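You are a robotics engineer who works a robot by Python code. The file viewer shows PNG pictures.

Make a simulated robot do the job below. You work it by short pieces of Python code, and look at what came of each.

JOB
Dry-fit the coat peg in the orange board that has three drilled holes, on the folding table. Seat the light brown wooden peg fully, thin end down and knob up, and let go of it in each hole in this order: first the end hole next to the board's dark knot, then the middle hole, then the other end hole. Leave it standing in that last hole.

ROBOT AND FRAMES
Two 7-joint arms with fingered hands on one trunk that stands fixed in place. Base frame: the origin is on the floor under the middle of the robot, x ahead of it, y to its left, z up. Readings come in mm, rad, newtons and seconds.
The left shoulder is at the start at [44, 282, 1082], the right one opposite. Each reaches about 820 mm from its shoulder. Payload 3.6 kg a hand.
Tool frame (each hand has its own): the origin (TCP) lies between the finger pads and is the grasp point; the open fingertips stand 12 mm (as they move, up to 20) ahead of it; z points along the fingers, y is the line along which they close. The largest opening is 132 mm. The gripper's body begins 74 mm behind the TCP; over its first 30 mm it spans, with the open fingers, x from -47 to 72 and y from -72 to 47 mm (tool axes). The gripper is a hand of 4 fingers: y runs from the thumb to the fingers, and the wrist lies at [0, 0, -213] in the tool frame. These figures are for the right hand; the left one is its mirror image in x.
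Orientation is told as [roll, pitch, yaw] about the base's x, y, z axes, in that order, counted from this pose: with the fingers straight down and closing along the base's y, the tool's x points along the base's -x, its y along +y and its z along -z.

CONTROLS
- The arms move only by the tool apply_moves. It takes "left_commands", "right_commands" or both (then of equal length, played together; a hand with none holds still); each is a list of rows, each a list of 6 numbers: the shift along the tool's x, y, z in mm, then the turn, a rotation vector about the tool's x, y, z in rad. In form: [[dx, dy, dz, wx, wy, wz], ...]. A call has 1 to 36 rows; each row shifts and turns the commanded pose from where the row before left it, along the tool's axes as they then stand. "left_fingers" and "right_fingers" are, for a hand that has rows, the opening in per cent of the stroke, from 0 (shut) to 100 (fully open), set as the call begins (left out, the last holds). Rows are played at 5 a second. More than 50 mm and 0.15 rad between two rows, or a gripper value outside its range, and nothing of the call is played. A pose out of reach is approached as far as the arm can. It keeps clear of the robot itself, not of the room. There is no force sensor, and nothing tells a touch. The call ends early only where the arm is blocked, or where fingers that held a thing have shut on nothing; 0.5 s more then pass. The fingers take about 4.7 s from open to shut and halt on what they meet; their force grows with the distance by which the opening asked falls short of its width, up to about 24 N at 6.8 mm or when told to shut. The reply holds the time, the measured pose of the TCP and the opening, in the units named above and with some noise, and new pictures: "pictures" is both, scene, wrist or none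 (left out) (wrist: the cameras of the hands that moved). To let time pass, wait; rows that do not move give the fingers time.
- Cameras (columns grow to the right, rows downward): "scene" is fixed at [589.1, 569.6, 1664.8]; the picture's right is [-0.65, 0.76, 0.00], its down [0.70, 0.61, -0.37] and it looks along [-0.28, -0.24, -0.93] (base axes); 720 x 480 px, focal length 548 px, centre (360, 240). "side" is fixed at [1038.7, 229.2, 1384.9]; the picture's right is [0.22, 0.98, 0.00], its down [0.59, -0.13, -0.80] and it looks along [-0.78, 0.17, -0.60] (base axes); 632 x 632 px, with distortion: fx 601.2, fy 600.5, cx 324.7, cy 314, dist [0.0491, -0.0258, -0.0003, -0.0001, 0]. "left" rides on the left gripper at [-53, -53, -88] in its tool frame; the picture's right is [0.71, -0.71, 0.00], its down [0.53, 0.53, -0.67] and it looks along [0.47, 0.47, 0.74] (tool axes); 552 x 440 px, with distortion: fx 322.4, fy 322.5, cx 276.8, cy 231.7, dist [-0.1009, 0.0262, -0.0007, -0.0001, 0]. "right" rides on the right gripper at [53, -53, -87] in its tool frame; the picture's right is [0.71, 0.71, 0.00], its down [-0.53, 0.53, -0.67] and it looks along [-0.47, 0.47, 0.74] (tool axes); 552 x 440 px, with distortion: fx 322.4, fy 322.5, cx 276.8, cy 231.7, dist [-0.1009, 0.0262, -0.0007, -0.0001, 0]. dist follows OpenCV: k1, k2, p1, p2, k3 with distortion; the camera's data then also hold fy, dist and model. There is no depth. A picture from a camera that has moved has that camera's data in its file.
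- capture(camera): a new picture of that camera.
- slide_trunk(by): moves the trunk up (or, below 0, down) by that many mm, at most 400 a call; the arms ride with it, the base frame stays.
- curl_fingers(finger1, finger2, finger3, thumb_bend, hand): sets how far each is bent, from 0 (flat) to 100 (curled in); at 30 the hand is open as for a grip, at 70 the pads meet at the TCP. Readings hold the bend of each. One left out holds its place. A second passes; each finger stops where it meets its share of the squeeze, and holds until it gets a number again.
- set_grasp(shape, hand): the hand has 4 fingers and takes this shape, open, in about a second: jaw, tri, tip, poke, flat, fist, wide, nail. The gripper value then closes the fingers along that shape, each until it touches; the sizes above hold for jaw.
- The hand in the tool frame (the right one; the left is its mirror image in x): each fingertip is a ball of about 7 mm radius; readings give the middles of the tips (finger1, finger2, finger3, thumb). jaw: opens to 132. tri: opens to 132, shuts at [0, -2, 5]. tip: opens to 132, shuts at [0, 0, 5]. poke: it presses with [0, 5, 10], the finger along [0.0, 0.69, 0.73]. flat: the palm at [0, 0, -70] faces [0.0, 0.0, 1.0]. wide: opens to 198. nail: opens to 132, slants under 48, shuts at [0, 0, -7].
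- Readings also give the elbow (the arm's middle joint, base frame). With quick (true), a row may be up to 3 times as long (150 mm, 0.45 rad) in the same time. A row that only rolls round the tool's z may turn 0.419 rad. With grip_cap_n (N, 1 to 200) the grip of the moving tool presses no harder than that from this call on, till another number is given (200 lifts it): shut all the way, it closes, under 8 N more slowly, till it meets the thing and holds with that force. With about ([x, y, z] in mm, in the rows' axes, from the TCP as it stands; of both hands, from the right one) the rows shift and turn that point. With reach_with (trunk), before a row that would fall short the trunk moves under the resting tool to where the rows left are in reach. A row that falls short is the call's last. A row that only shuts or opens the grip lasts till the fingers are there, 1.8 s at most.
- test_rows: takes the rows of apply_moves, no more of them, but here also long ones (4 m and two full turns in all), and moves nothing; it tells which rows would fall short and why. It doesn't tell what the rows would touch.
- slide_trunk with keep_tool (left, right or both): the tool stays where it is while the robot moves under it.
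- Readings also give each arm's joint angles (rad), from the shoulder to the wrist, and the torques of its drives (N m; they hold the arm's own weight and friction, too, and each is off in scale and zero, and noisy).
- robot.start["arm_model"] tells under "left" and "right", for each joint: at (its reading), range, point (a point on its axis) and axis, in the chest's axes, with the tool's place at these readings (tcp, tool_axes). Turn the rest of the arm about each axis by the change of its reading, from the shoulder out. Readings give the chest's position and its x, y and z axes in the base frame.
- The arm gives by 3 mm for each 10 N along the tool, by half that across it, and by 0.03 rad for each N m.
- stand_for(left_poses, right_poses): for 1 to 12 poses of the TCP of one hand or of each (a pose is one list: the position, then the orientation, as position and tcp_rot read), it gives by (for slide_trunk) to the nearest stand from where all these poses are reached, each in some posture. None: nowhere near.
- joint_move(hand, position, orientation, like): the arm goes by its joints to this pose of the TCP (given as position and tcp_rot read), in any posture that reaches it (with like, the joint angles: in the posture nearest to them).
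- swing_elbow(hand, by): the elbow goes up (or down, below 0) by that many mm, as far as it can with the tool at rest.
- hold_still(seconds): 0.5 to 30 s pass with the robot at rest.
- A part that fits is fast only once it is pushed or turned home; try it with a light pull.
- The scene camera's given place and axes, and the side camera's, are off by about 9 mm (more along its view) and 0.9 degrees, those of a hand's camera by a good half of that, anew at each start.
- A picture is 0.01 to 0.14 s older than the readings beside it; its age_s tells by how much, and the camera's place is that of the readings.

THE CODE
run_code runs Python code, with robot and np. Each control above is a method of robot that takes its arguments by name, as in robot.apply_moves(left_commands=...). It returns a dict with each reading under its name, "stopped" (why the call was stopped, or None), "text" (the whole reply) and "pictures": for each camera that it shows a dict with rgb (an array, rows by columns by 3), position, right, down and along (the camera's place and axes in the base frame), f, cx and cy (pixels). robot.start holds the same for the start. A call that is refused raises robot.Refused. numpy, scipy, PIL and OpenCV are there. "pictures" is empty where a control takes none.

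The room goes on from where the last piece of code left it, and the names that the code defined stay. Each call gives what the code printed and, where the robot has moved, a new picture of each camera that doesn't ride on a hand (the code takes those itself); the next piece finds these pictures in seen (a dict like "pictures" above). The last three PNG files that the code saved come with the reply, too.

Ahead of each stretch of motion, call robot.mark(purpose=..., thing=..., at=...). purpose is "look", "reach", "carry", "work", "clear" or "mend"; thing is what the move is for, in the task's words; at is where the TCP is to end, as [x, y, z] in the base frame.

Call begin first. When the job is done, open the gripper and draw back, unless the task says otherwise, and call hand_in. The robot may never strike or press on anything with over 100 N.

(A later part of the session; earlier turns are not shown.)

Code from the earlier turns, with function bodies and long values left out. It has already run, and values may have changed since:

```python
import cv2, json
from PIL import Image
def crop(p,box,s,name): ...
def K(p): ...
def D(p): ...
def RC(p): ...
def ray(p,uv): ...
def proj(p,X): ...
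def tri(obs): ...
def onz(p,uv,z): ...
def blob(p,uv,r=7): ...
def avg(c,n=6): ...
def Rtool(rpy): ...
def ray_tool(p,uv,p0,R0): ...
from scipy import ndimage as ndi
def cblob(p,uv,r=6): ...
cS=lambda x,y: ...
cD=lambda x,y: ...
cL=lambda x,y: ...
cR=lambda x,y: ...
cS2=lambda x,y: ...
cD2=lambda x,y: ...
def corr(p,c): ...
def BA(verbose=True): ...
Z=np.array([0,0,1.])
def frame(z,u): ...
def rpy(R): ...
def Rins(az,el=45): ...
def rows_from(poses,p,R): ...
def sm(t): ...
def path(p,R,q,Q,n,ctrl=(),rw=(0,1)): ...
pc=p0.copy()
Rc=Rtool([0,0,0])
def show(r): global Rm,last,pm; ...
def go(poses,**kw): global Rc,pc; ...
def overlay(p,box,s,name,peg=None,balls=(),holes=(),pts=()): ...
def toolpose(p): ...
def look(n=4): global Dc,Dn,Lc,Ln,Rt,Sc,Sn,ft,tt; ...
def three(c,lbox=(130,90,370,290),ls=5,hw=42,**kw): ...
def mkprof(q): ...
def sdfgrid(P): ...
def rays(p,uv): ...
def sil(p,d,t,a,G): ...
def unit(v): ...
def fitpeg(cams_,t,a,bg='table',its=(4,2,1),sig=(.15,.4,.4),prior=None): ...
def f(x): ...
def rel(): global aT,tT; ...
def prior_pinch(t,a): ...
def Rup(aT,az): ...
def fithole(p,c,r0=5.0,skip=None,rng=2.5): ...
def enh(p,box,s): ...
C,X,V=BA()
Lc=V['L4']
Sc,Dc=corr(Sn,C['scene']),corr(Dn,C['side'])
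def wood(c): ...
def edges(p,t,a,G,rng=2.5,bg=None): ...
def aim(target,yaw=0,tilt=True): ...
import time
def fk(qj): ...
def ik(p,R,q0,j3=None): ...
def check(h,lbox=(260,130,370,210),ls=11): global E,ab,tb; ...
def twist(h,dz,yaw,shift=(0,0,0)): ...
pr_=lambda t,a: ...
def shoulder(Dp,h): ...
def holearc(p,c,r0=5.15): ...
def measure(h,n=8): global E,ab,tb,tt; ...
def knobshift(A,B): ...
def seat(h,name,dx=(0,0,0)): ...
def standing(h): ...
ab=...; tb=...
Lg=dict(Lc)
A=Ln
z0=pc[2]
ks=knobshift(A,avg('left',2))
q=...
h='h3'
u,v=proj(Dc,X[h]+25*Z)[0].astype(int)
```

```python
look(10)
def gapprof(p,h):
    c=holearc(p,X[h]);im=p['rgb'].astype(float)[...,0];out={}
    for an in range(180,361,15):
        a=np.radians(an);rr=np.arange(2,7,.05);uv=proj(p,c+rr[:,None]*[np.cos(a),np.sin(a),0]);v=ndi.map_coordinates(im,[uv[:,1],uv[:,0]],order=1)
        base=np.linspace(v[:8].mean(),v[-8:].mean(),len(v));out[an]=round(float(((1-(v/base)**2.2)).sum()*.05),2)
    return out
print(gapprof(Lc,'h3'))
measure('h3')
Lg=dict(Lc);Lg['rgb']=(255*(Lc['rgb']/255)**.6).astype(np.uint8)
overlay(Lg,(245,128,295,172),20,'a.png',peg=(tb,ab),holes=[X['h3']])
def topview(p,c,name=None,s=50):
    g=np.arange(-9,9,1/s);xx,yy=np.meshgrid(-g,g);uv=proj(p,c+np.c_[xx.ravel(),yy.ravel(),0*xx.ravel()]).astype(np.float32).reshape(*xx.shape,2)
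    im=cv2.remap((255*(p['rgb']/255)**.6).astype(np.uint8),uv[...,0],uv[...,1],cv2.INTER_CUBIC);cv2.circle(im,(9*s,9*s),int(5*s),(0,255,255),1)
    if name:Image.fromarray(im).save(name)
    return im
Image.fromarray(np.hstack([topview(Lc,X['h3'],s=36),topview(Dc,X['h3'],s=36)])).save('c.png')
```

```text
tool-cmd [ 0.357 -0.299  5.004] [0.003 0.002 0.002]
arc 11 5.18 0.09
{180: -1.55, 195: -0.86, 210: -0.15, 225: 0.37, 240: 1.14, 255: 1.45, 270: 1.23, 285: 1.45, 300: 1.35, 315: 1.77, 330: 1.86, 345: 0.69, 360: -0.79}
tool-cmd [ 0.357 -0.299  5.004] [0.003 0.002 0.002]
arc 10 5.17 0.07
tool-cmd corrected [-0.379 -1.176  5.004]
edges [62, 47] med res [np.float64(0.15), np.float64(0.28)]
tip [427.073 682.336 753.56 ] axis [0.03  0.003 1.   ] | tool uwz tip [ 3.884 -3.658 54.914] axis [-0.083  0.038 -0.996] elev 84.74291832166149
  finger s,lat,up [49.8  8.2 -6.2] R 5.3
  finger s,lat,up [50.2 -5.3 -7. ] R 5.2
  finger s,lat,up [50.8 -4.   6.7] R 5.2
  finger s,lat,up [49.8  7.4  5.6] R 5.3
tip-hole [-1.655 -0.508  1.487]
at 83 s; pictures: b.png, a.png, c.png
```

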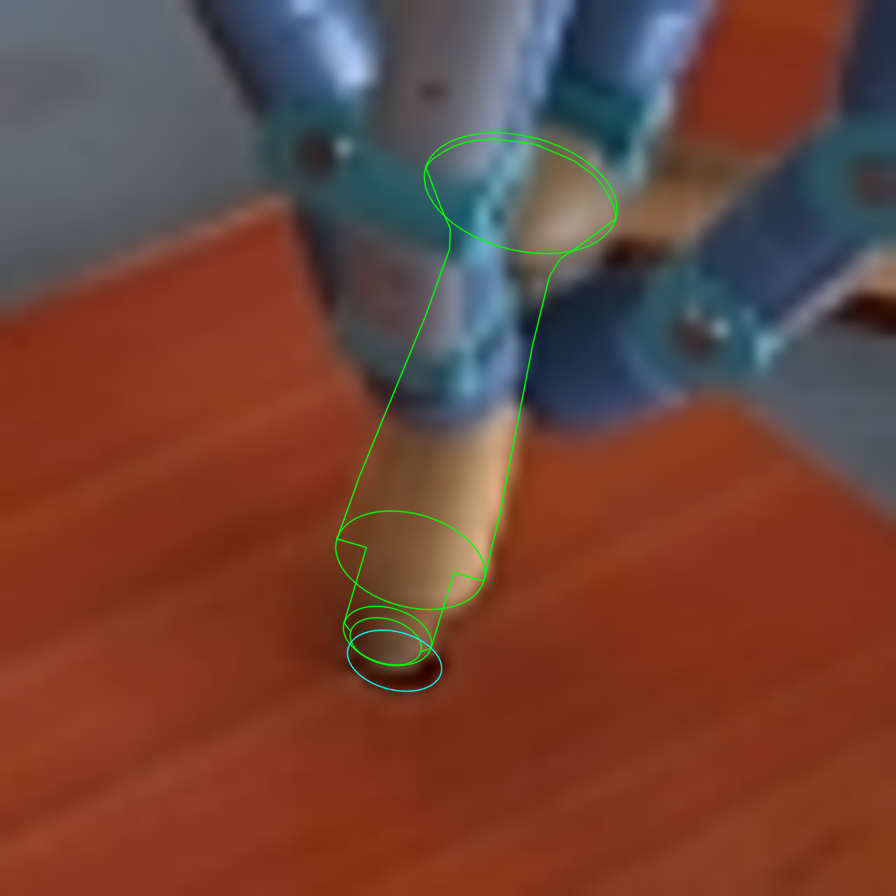

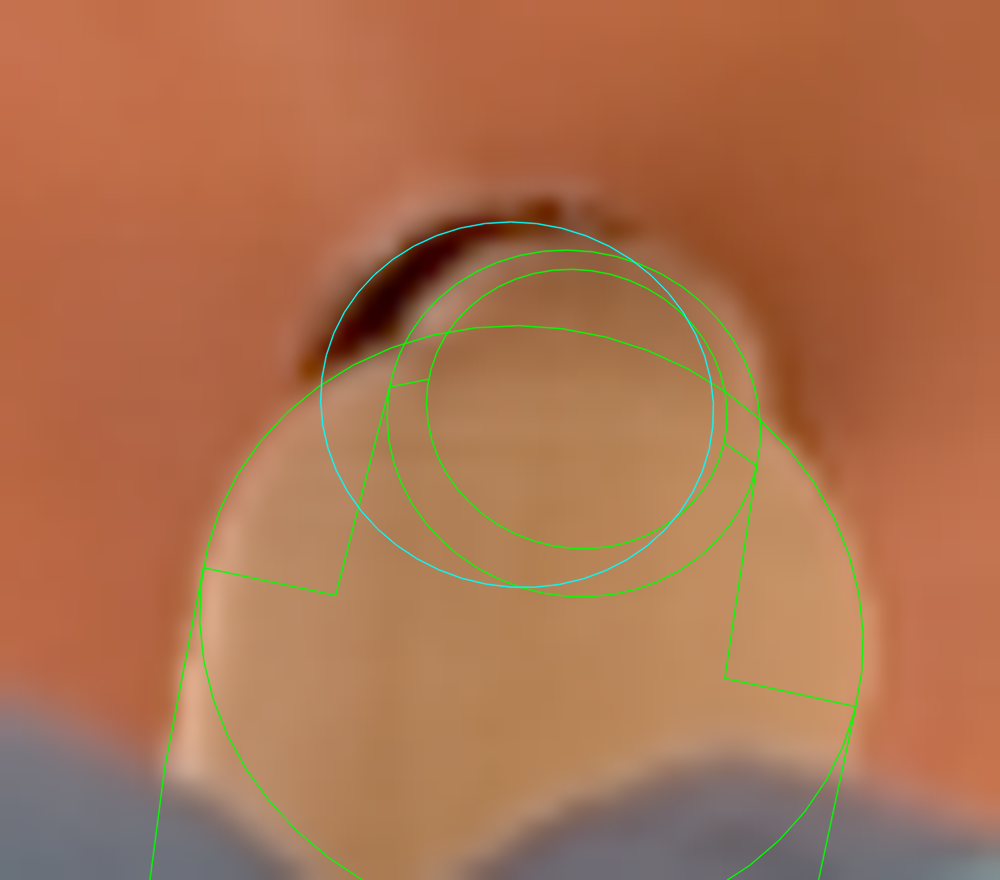

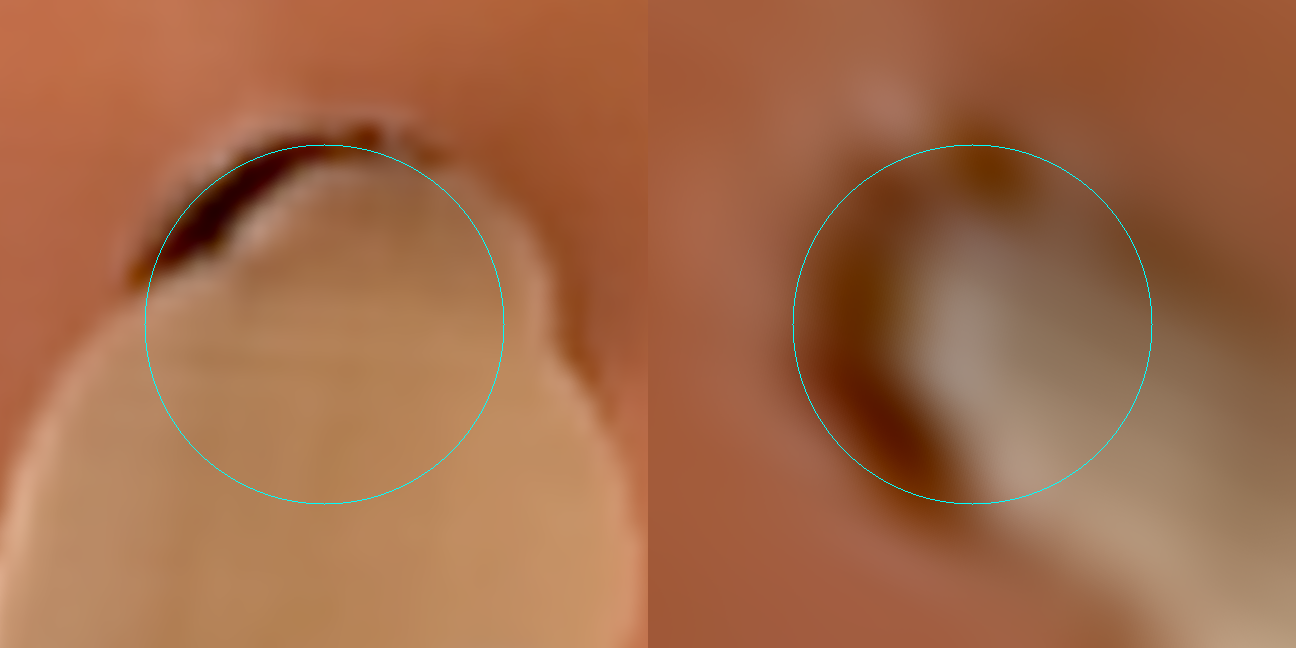

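```python
robot.mark(purpose='mend',thing='slide the peg off the rim into the other end hole',at=(pc+[2,0,1.2]).round(1).tolist())
ps=[(pc+d,Rc) for d in np.array([[0,0,1.1],[.1,0,2.0],[.35,0,2.0],[.6,0,2.0],[.85,0,1.9],[1.1,0,1.8],[1.35,0,1.7],[1.6,0,1.6],[1.8,0,1.4],[2.0,0,1.2]])]
r=go(ps);time.sleep(.6)
look(10)
tb,ab,E=fitpeg([Lc,Dc],tt+Rt@tT,Rt@aT,its=(2.5,1.2,.8),sig=(.15,.3));rel();print('tip-hole',tb-X['h3'])
three(X['h3']+30*Z,lbox=(210,110,320,275),ls=6,hw=32,peg=(tb,ab),holes=[X['h3']])
Image.fromarray(np.hstack([topview(Lc,X['h3'],s=36),topview(Dc,X['h3'],s=36)])).save('c.png')
```

```text
stopped None t 86.0 pos [429.8 683.8 807.7] err [-0.45  1.59  2.79] rot err [0.001 0.006 0.002]
  left_finger_gap 4.5
  left_bend [68.0, 68.0, 69.0, 69.0]
  left_fingertips [[-9.1, 0.0, 6.2], [-0.2, 10.1, 5.3], [8.5, -0.4, 3.6], [-0.2, -7.8, 5.1]]
  left_joint angles [1.101, 1.518, -1.485, 0.972, -1.107, 1.201, -2.84]
  left_joint torques [8.44, 7.18, 3.46, -0.82, 0.15, 0.18, 0.05]
  left_elbow [175.4, 567.7, 1109.3]
  chest position [13.4, 0.6, 1078.7]
tool-cmd [-0.652 -1.122  3.438] [0.002 0.006 0.002]
edges [59, 49] med res [np.float64(0.12), np.float64(0.24)]
tip [427.136 682.539 753.182] axis [ 0.061 -0.006  0.998] | tool uwz tip [ 5.331 -3.702 54.855] axis [-0.111  0.045 -0.993] elev 83.11417656994259
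  finger s,lat,up [50.1  7.9 -6.3] R 5.2
  finger s,lat,up [50.4 -5.6 -7. ] R 5.2
  finger s,lat,up [50.7 -4.3  6.7] R 5.2
  finger s,lat,up [49.8  7.1  5.6] R 5.3
tip-hole [-1.591 -0.304  1.109]
at 86 s; pictures: scene, side, a.png, b.png, c.png
```

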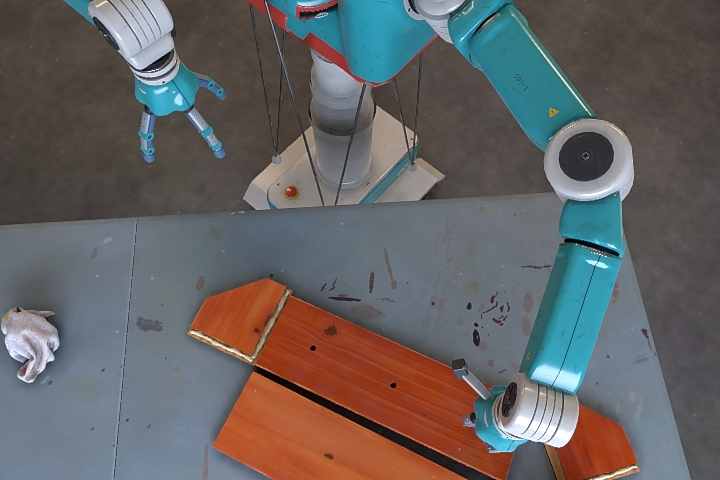

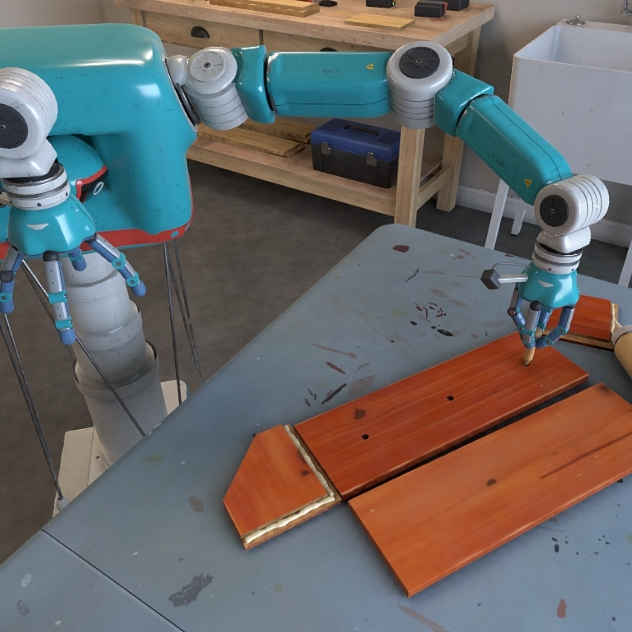

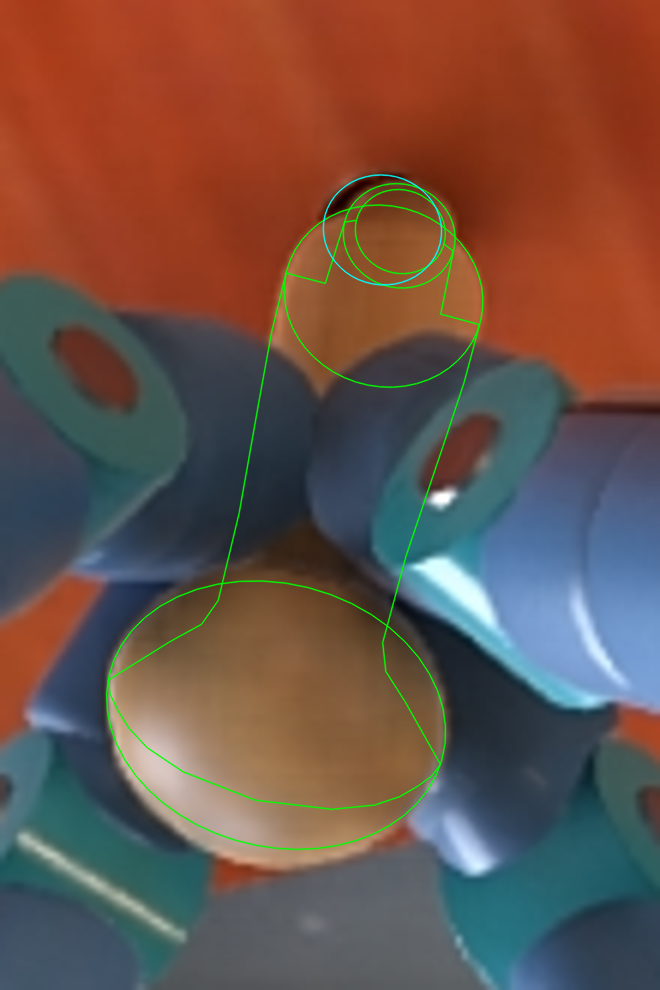

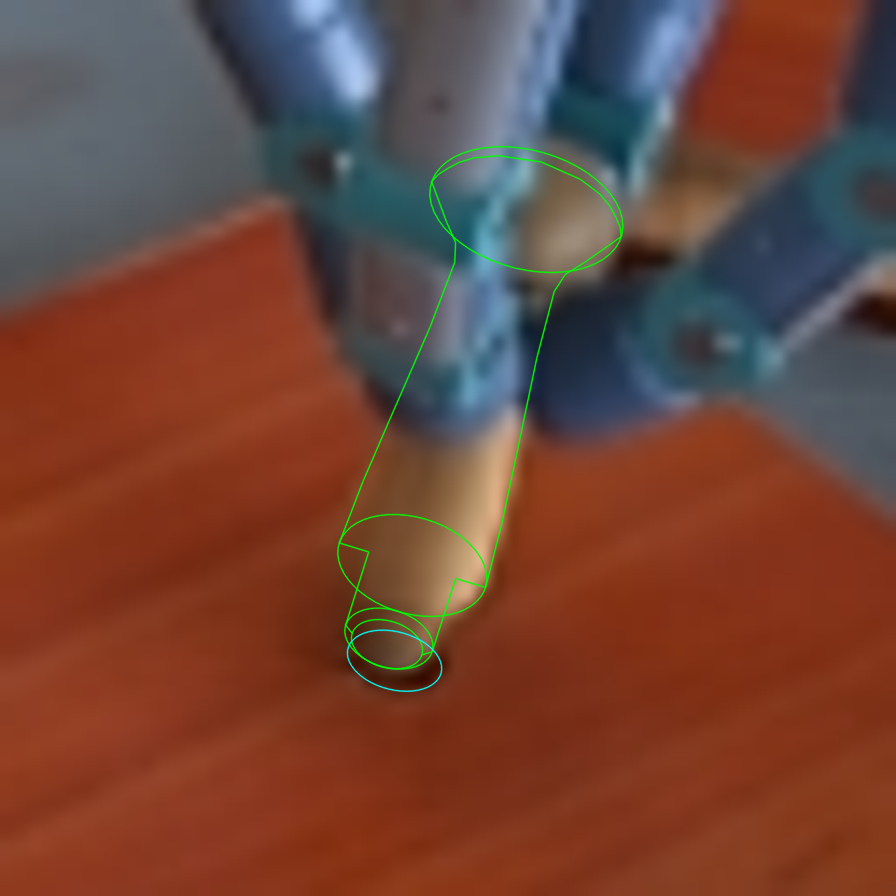

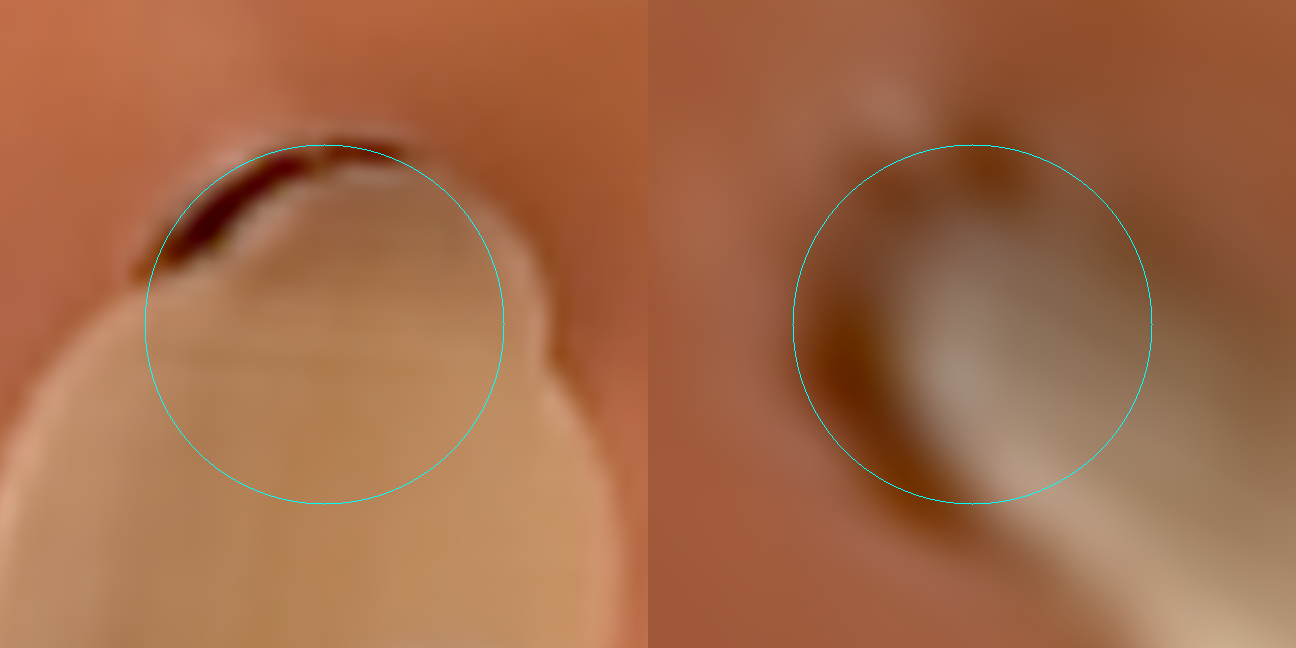

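```python
REF=dict(L=Lc,D=Dc,tb=tb.copy(),ab=ab.copy(),tT=tT.copy())
q=pc+[1.0,0,3.2]
robot.mark(purpose='mend',thing='centre the peg over the other end hole',at=q.round(1).tolist())
r=go([(pc+d,Rc) for d in np.array([[0,0,1.2],[0,0,2.6],[.4,0,3.2],[1.0,0,3.2]])]);time.sleep(1.2)
def fine():
    global tb,ab,E,tt
    look(8)
    # register the board's texture round the hole against the contact picture
    def tv(p):
        g=np.arange(-45,45,.5);gy=np.arange(-45,8,.5);xx,yy=np.meshgrid(g,gy);uv=proj(p,X['h3']+np.c_[xx.ravel(),yy.ravel(),0*xx.ravel()]).astype(np.float32).reshape(*xx.shape,2)
        return cv2.remap(p['rgb'][...,0].astype(np.float32),uv[...,0],uv[...,1],cv2.INTER_CUBIC)
    try: d=holearc(Lc,X['h3'])-X['h3']
    except Exception as e: d=np.zeros(3);print('no arc')
    Lc['position']=Lc['position']-d;tt=tt-d
    tb,ab,E=fitpeg([Lc,Dc],tt+Rt@tT,Rt@aT,its=(2,1,.8),sig=(.15,.3));rel();print('d',d,'tip-hole',tb-X['h3'])
    Image.fromarray(np.hstack([topview(Lc,X['h3'],s=36),topview(Dc,X['h3'],s=36)])).save('c.png')
fine()
```

```text
stopped None t 87.3 pos [432.  681.5 808.7] err [ 0.75 -0.71  0.59] rot err [-0.     0.005  0.001]
  left_finger_gap 4.6
  left_bend [68.0, 68.0, 69.0, 69.0]
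  left_fingertips [[-9.1, 0.0, 6.2], [-0.2, 10.1, 5.3], [10.7, 0.4, 3.6], [0.0, -8.2, 5.3]]
  left_joint angles [1.107, 1.518, -1.484, 0.97, -1.108, 1.206, -2.84]
  left_joint torques [9.3, 8.17, 3.8, -1.15, 0.08, 0.22, 0.05]
  left_elbow [175.3, 564.1, 1109.4]
  chest position [13.5, 0.8, 1078.7]
tool-cmd [-0.1   -1.245  0.938] [0.002 0.006 0.001]
arc 20 5.18 0.07
edges [55, 52] med res [np.float64(0.07), np.float64(0.29)]
tip [430.237 682.308 753.97 ] axis [0.014 0.    1.   ] | tool uwz tip [ 3.221 -3.314 54.889] axis [-0.064  0.043 -0.997] elev 85.55448131590323
  finger s,lat,up [49.6  7.6 -6.5] R 5.3
  finger s,lat,up [50.  -5.9 -7.3] R 5.3
  finger s,lat,up [50.7 -6.7  7.4] R 5.2
  finger s,lat,up [49.7  7.   5.8] R 5.3
d [ 0.539 -0.457  0.   ] tip-hole [ 1.51  -0.536  1.897]
at 87 s; pictures: scene, side, c.png
```

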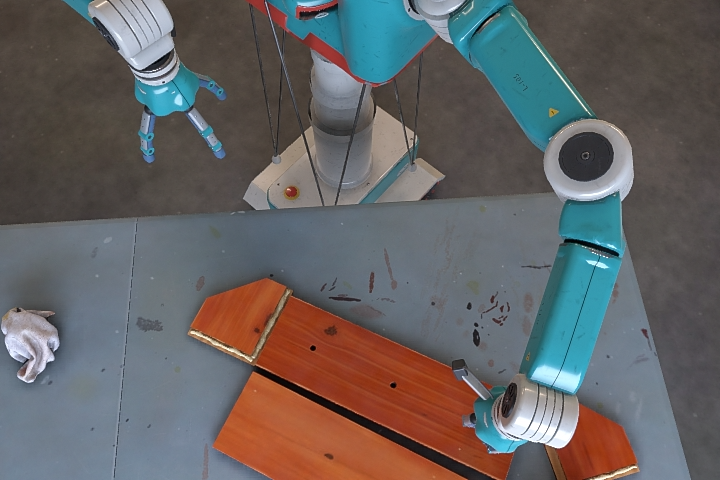

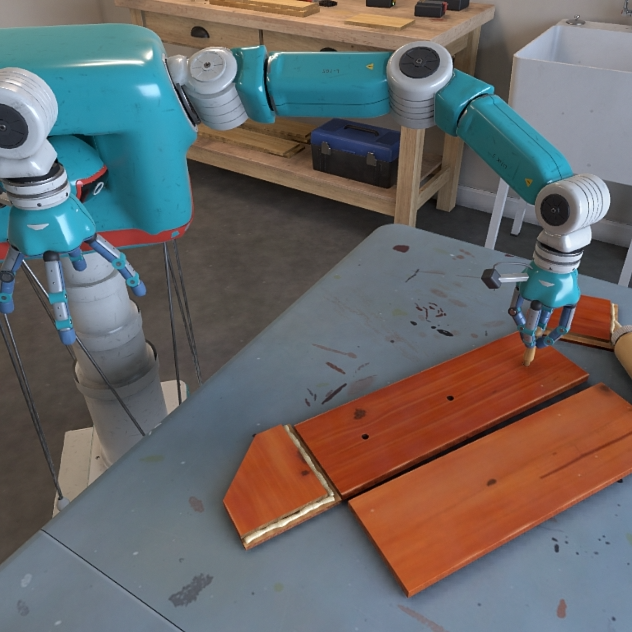

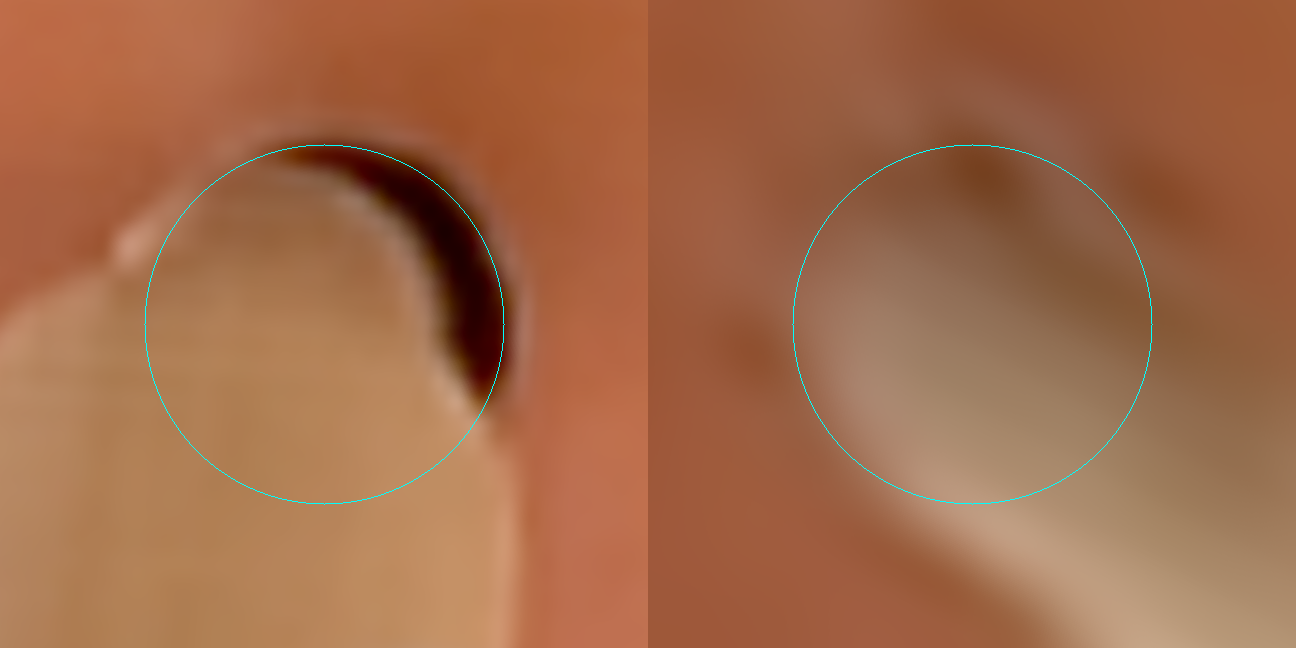

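```python
r=go(path(pc,Rc,pc+[-1.45,.1,-.3],Rc,3));time.sleep(1.2)
fine()
```

```text
stopped None t 88.4 pos [430.  681.8 809.2] err [ 0.2  -0.51  1.39] rot err [-0.     0.005  0.001]
  left_finger_gap 4.1
  left_bend [68.0, 68.0, 69.0, 69.0]
  left_fingertips [[-9.1, 0.0, 6.2], [-0.2, 10.1, 5.3], [10.7, 0.4, 3.6], [-0.4, -9.0, 4.6]]
  left_joint angles [1.103, 1.524, -1.484, 0.974, -1.107, 1.204, -2.841]
  left_joint torques [8.53, 8.84, 3.84, -0.99, 0.05, 0.13, 0.08]
  left_elbow [172.3, 567.8, 1109.6]
  chest position [13.6, 0.8, 1078.7]
tool-cmd [-0.857  0.564  2.232] [0.002 0.005 0.003]
arc 23 5.01 0.07
edges [56, 48] med res [np.float64(0.1), np.float64(0.23)]
tip [429.429 683.013 754.763] axis [ 0.008 -0.003  1.   ] | tool uwz tip [ 2.918 -3.698 55.089] axis [-0.059  0.047 -0.997] elev 85.68185947639492
  finger s,lat,up [49.8  7.8 -6.5] R 5.3
  finger s,lat,up [50.1 -5.7 -7.2] R 5.2
  finger s,lat,up [50.9 -6.5  7.4] R 5.2
  finger s,lat,up [50.6  8.   6.1] R 5.2
d [-0.498  1.085  0.   ] tip-hole [0.702 0.17  2.69 ]
at 88 s; pictures: scene, side, c.png
```

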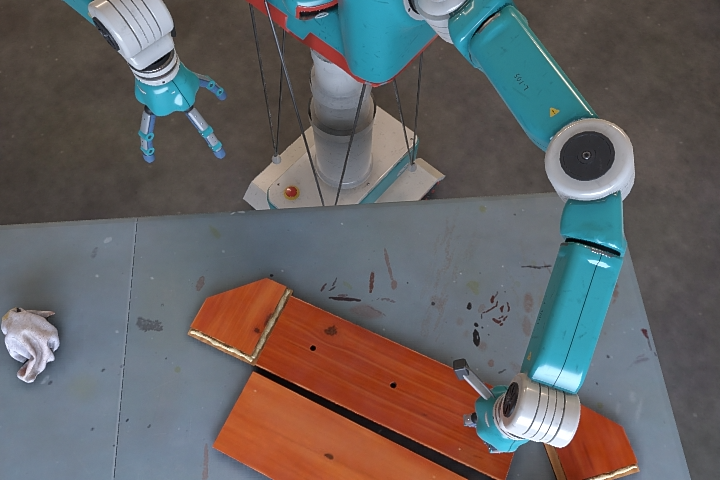

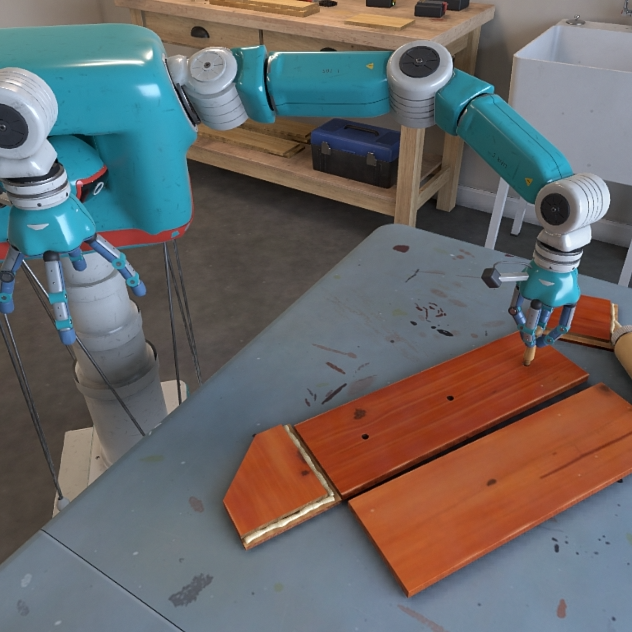

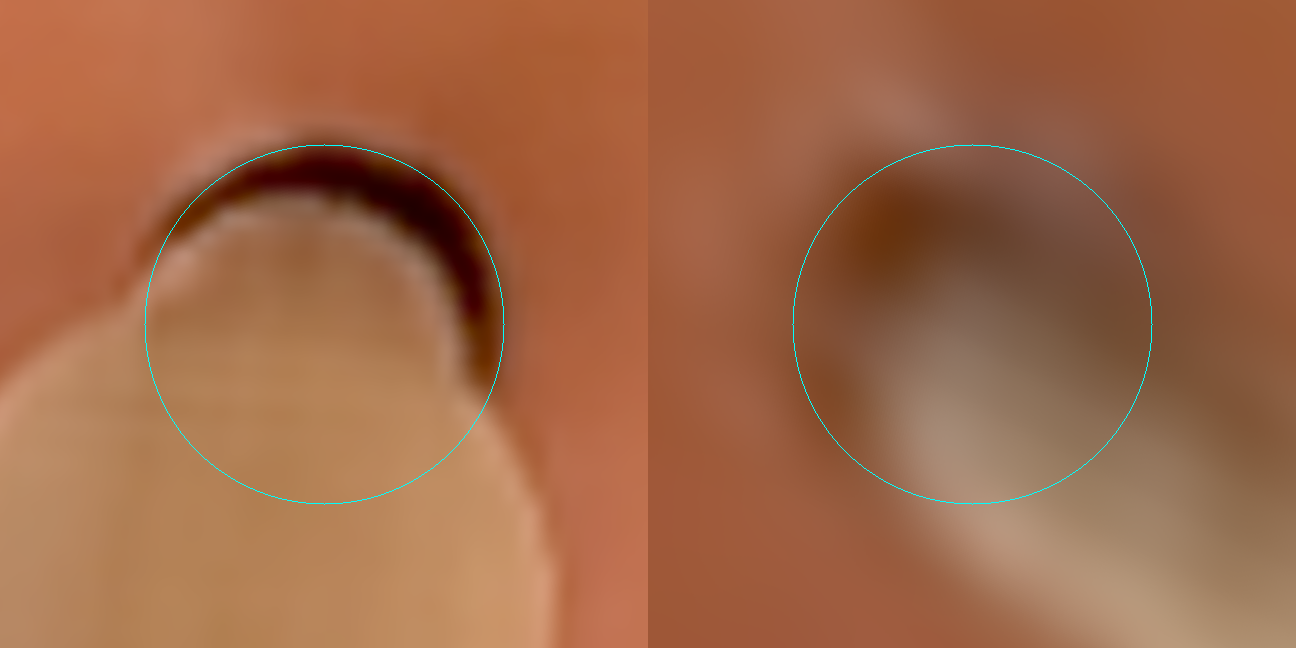

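```python
r=go(path(pc,Rc,pc+[-.1,-.15,-.8],Rc,2));time.sleep(1.2)
fine()
```

```text
stopped None t 89.3 pos [429.5 681.9 808.1] err [-0.2  -0.26  1.09] rot err [-0.     0.005  0.001]
  left_finger_gap 4.3
  left_bend [68.0, 68.0, 69.0, 69.0]
  left_fingertips [[-9.1, 0.0, 6.2], [-0.2, 10.1, 5.3], [10.7, 0.4, 3.6], [0.1, -9.1, 5.0]]
  left_joint angles [1.101, 1.525, -1.484, 0.979, -1.107, 1.201, -2.84]
  left_joint torques [8.92, 8.64, 3.91, -1.25, 0.05, 0.25, 0.06]
  left_elbow [172.3, 568.7, 1109.4]
  chest position [13.6, 0.8, 1078.7]
tool-cmd [-0.619 -0.606  1.544] [0.002 0.004 0.001]
no arc
edges [54, 49] med res [np.float64(0.07), np.float64(0.24)]
tip [428.941 682.542 754.11 ] axis [ 0.008 -0.008  1.   ] | tool uwz tip [ 3.052 -3.409 54.258] axis [-0.061  0.052 -0.997] elev 85.41169267926686
  finger s,lat,up [49.   7.3 -6.5] R 5.3
  finger s,lat,up [49.2 -6.2 -7.3] R 5.3
  finger s,lat,up [50.  -7.1  7.3] R 5.2
  finger s,lat,up [49.4  7.2  6.4] R 5.3
d [0. 0. 0.] tip-hole [ 0.214 -0.301  2.037]
at 89 s; pictures: scene, side, c.png
```

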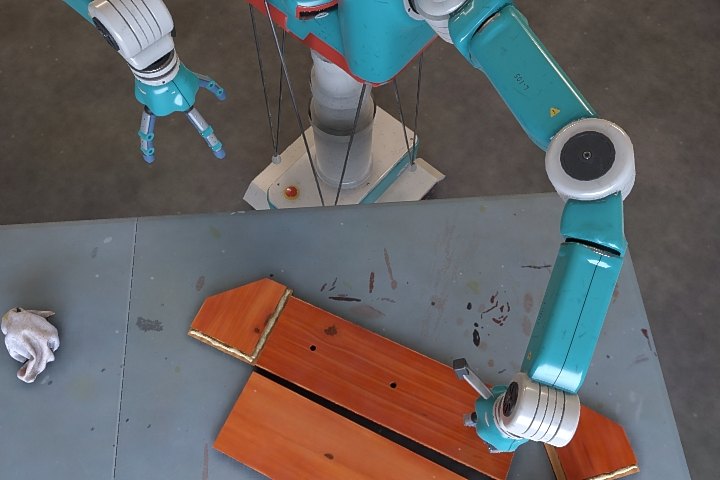

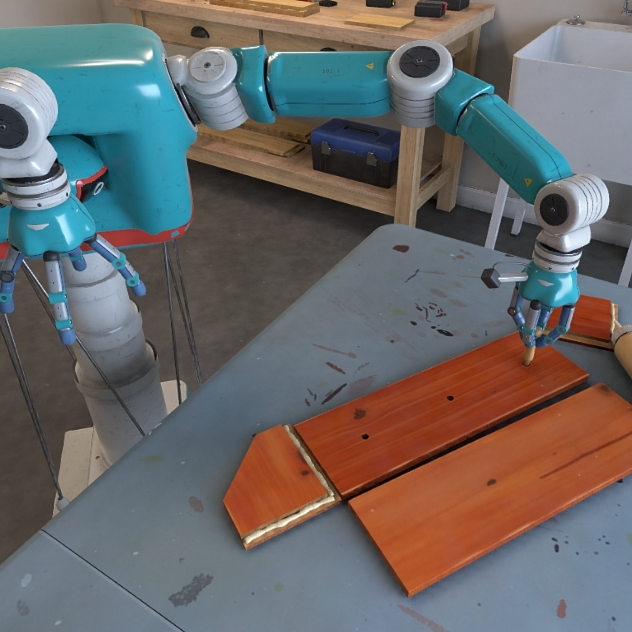

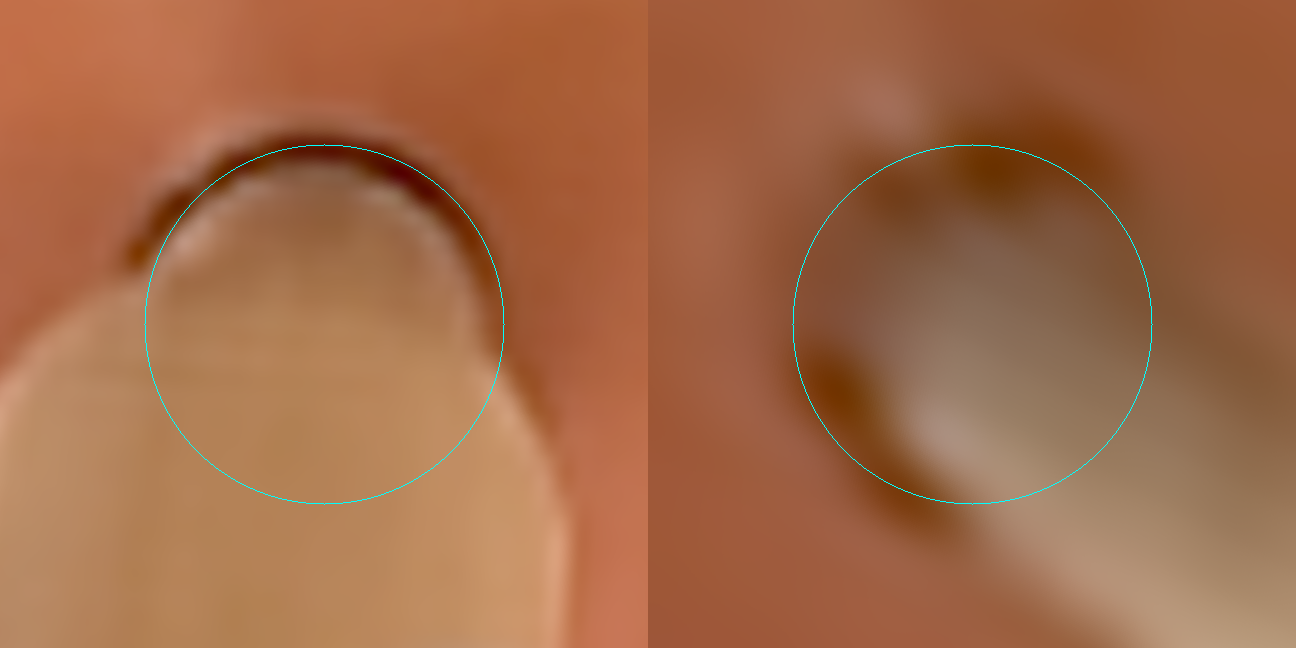

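```python
robot.mark(purpose='work',thing='seat the peg in the other end hole',at=(pc-12.5*Z).round(1).tolist())
r=go(path(pc,Rc,pc+[.4,.1,-1.3],Rc,3));time.sleep(1.0)
fine()
```

```text
stopped None t 90.4 pos [430.9 683.2 806. ] err [0.8  0.94 0.29] rot err [0.002 0.004 0.001]
  left_finger_gap 4.4
  left_bend [68.0, 68.0, 69.0, 69.0]
  left_fingertips [[-9.1, 0.0, 6.2], [-0.2, 10.1, 5.3], [10.7, 0.4, 3.6], [0.1, -7.7, 4.6]]
  left_joint angles [1.098, 1.52, -1.484, 0.976, -1.107, 1.197, -2.84]
  left_joint torques [9.12, 7.94, 4.02, -1.25, 0.1, 0.23, 0.04]
  left_elbow [175.1, 565.9, 1108.0]
  chest position [13.5, 0.8, 1078.7]
tool-cmd [-1.269  0.02   0.793] [0.001 0.004 0.001]
no arc
edges [53, 48] med res [np.float64(0.07), np.float64(0.33)]
tip [428.517 682.985 751.656] axis [ 0.012 -0.001  1.   ] | tool uwz tip [ 3.254 -3.171 54.661] axis [-0.065  0.045 -0.997] elev 85.48004892220625
  finger s,lat,up [49.4  7.4 -6.5] R 5.3
  finger s,lat,up [49.7 -6.1 -7.3] R 5.3
  finger s,lat,up [50.4 -7.   7.3] R 5.2
  finger s,lat,up [50.1  6.3  5.5] R 5.2
d [0. 0. 0.] tip-hole [-0.21   0.142 -0.417]
at 90 s; pictures: scene, side, c.png
```

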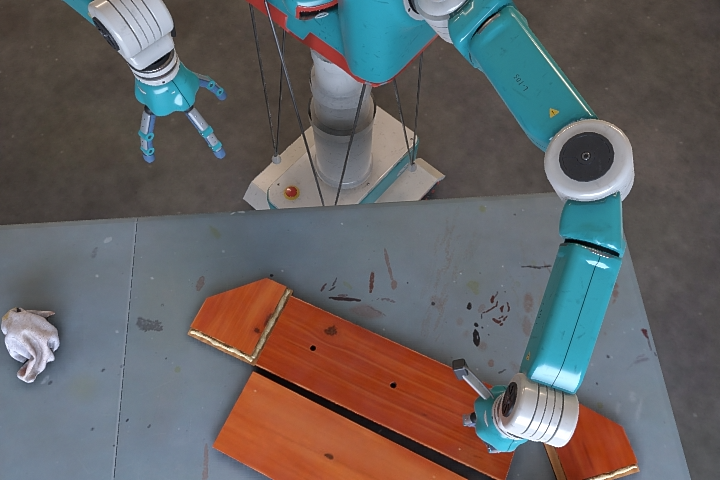

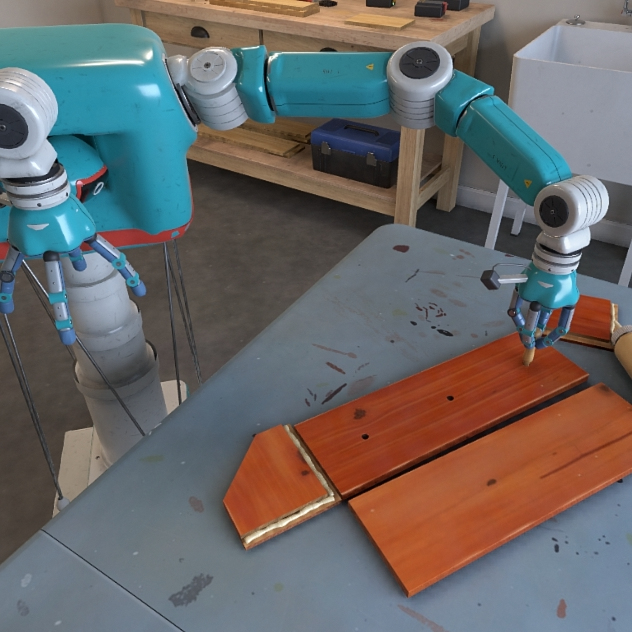

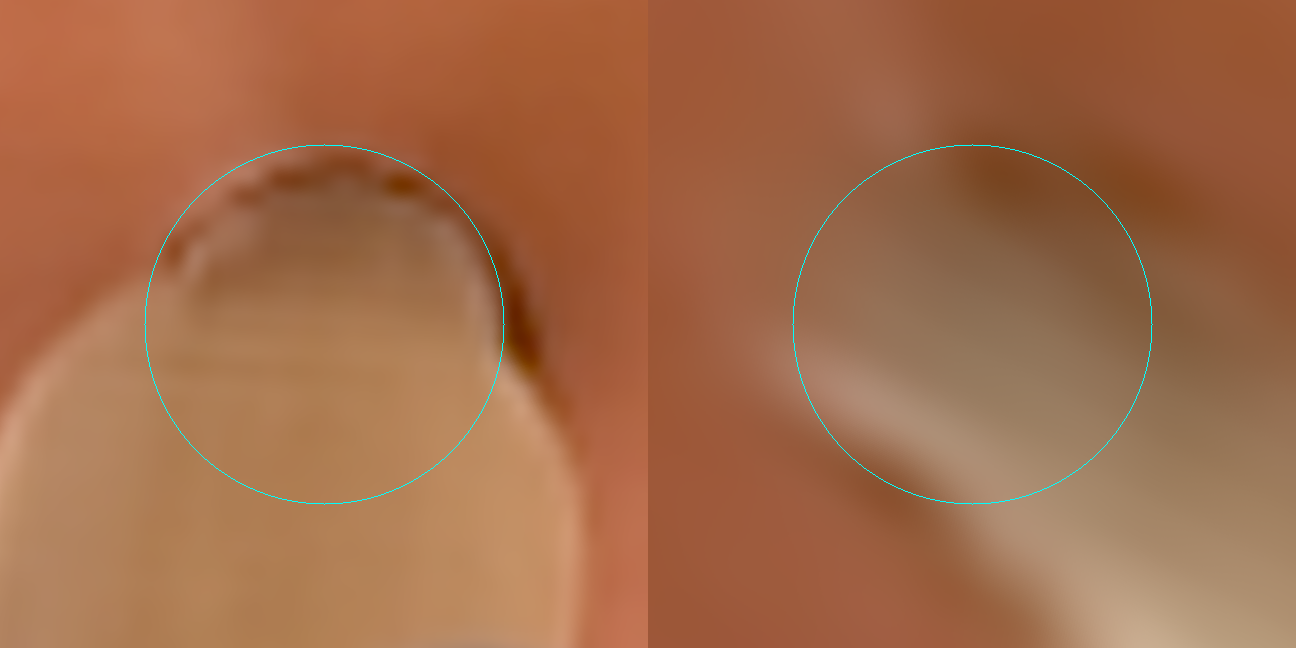

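```python
A=Ln
r=go(path(pc,Rc,pc+[-.4,0,-4],Rc,4))
ks=knobshift(A,avg('left',2));print(ks)
if np.abs(ks).max()<1.8 and (pm-pc)[2]<2.8 and last['left_joint torques'][0]>8.0:
    q=pc+[-.2,0,0];q[2]=791.4;r=go(path(pc,Rc,q,Rc,7));time.sleep(.4)
look(8);h='h3';print(knobshift(A,Ln),shoulder(Dn,h))
three(X[h]+30*Z,lbox=(210,110,320,275),ls=6,hw=32,peg=(X[h]-11.2*Z,Z),holes=[X[h]])
u,v=proj(Dc,X[h]+25*Z)[0].astype(int);Image.fromarray(enh(Dn,(u-22,v-28,u+22,v+26),16)).save('c.png')
```

```text
stopped None t 91.7 pos [429.8 682.4 803. ] err [0.1  0.14 1.29] rot err [ 0.001  0.005 -0.   ]
  left_finger_gap 4.3
  left_bend [68.0, 68.0, 69.0, 69.0]
  left_fingertips [[-9.1, 0.0, 6.2], [-0.2, 10.1, 5.3], [10.7, 0.4, 3.6], [0.0, -9.5, 5.3]]
  left_joint angles [1.089, 1.517, -1.482, 0.974, -1.103, 1.19, -2.843]
  left_joint torques [9.07, 9.0, 3.9, -1.05, 0.08, 0.27, 0.05]
  left_elbow [174.8, 566.9, 1107.1]
  chest position [13.6, 0.8, 1078.7]
[ 0.223 -1.   ]
stopped None t 93.6 pos [430.1 682.4 795.6] err [0.6  0.14 4.2 ] rot err [ 0.002  0.002 -0.001]
  left_finger_gap 4.4
  left_bend [69.0, 68.0, 69.0, 69.0]
  left_fingertips [[-9.1, 0.0, 6.2], [-0.2, 10.1, 5.3], [10.7, 0.4, 3.6], [0.0, -7.9, 5.4]]
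  left_joint angles [1.075, 1.503, -1.48, 0.96, -1.1, 1.176, -2.848]
  left_joint torques [7.28, 7.05, 2.76, -0.26, 0.12, 0.04, 0.06]
  left_elbow [174.0, 567.4, 1101.4]
  chest position [13.0, -0.3, 1076.7]
tool-cmd [0.33  0.521 4.068] [0.004 0.002 0.002]
[-0.113  0.   ] (array([5.  , 5.45, 6.1 , 6.8 , 7.1 , 7.45]), np.float64(6.32))
at 94 s; pictures: scene, side, a.png, b.png, c.png
```

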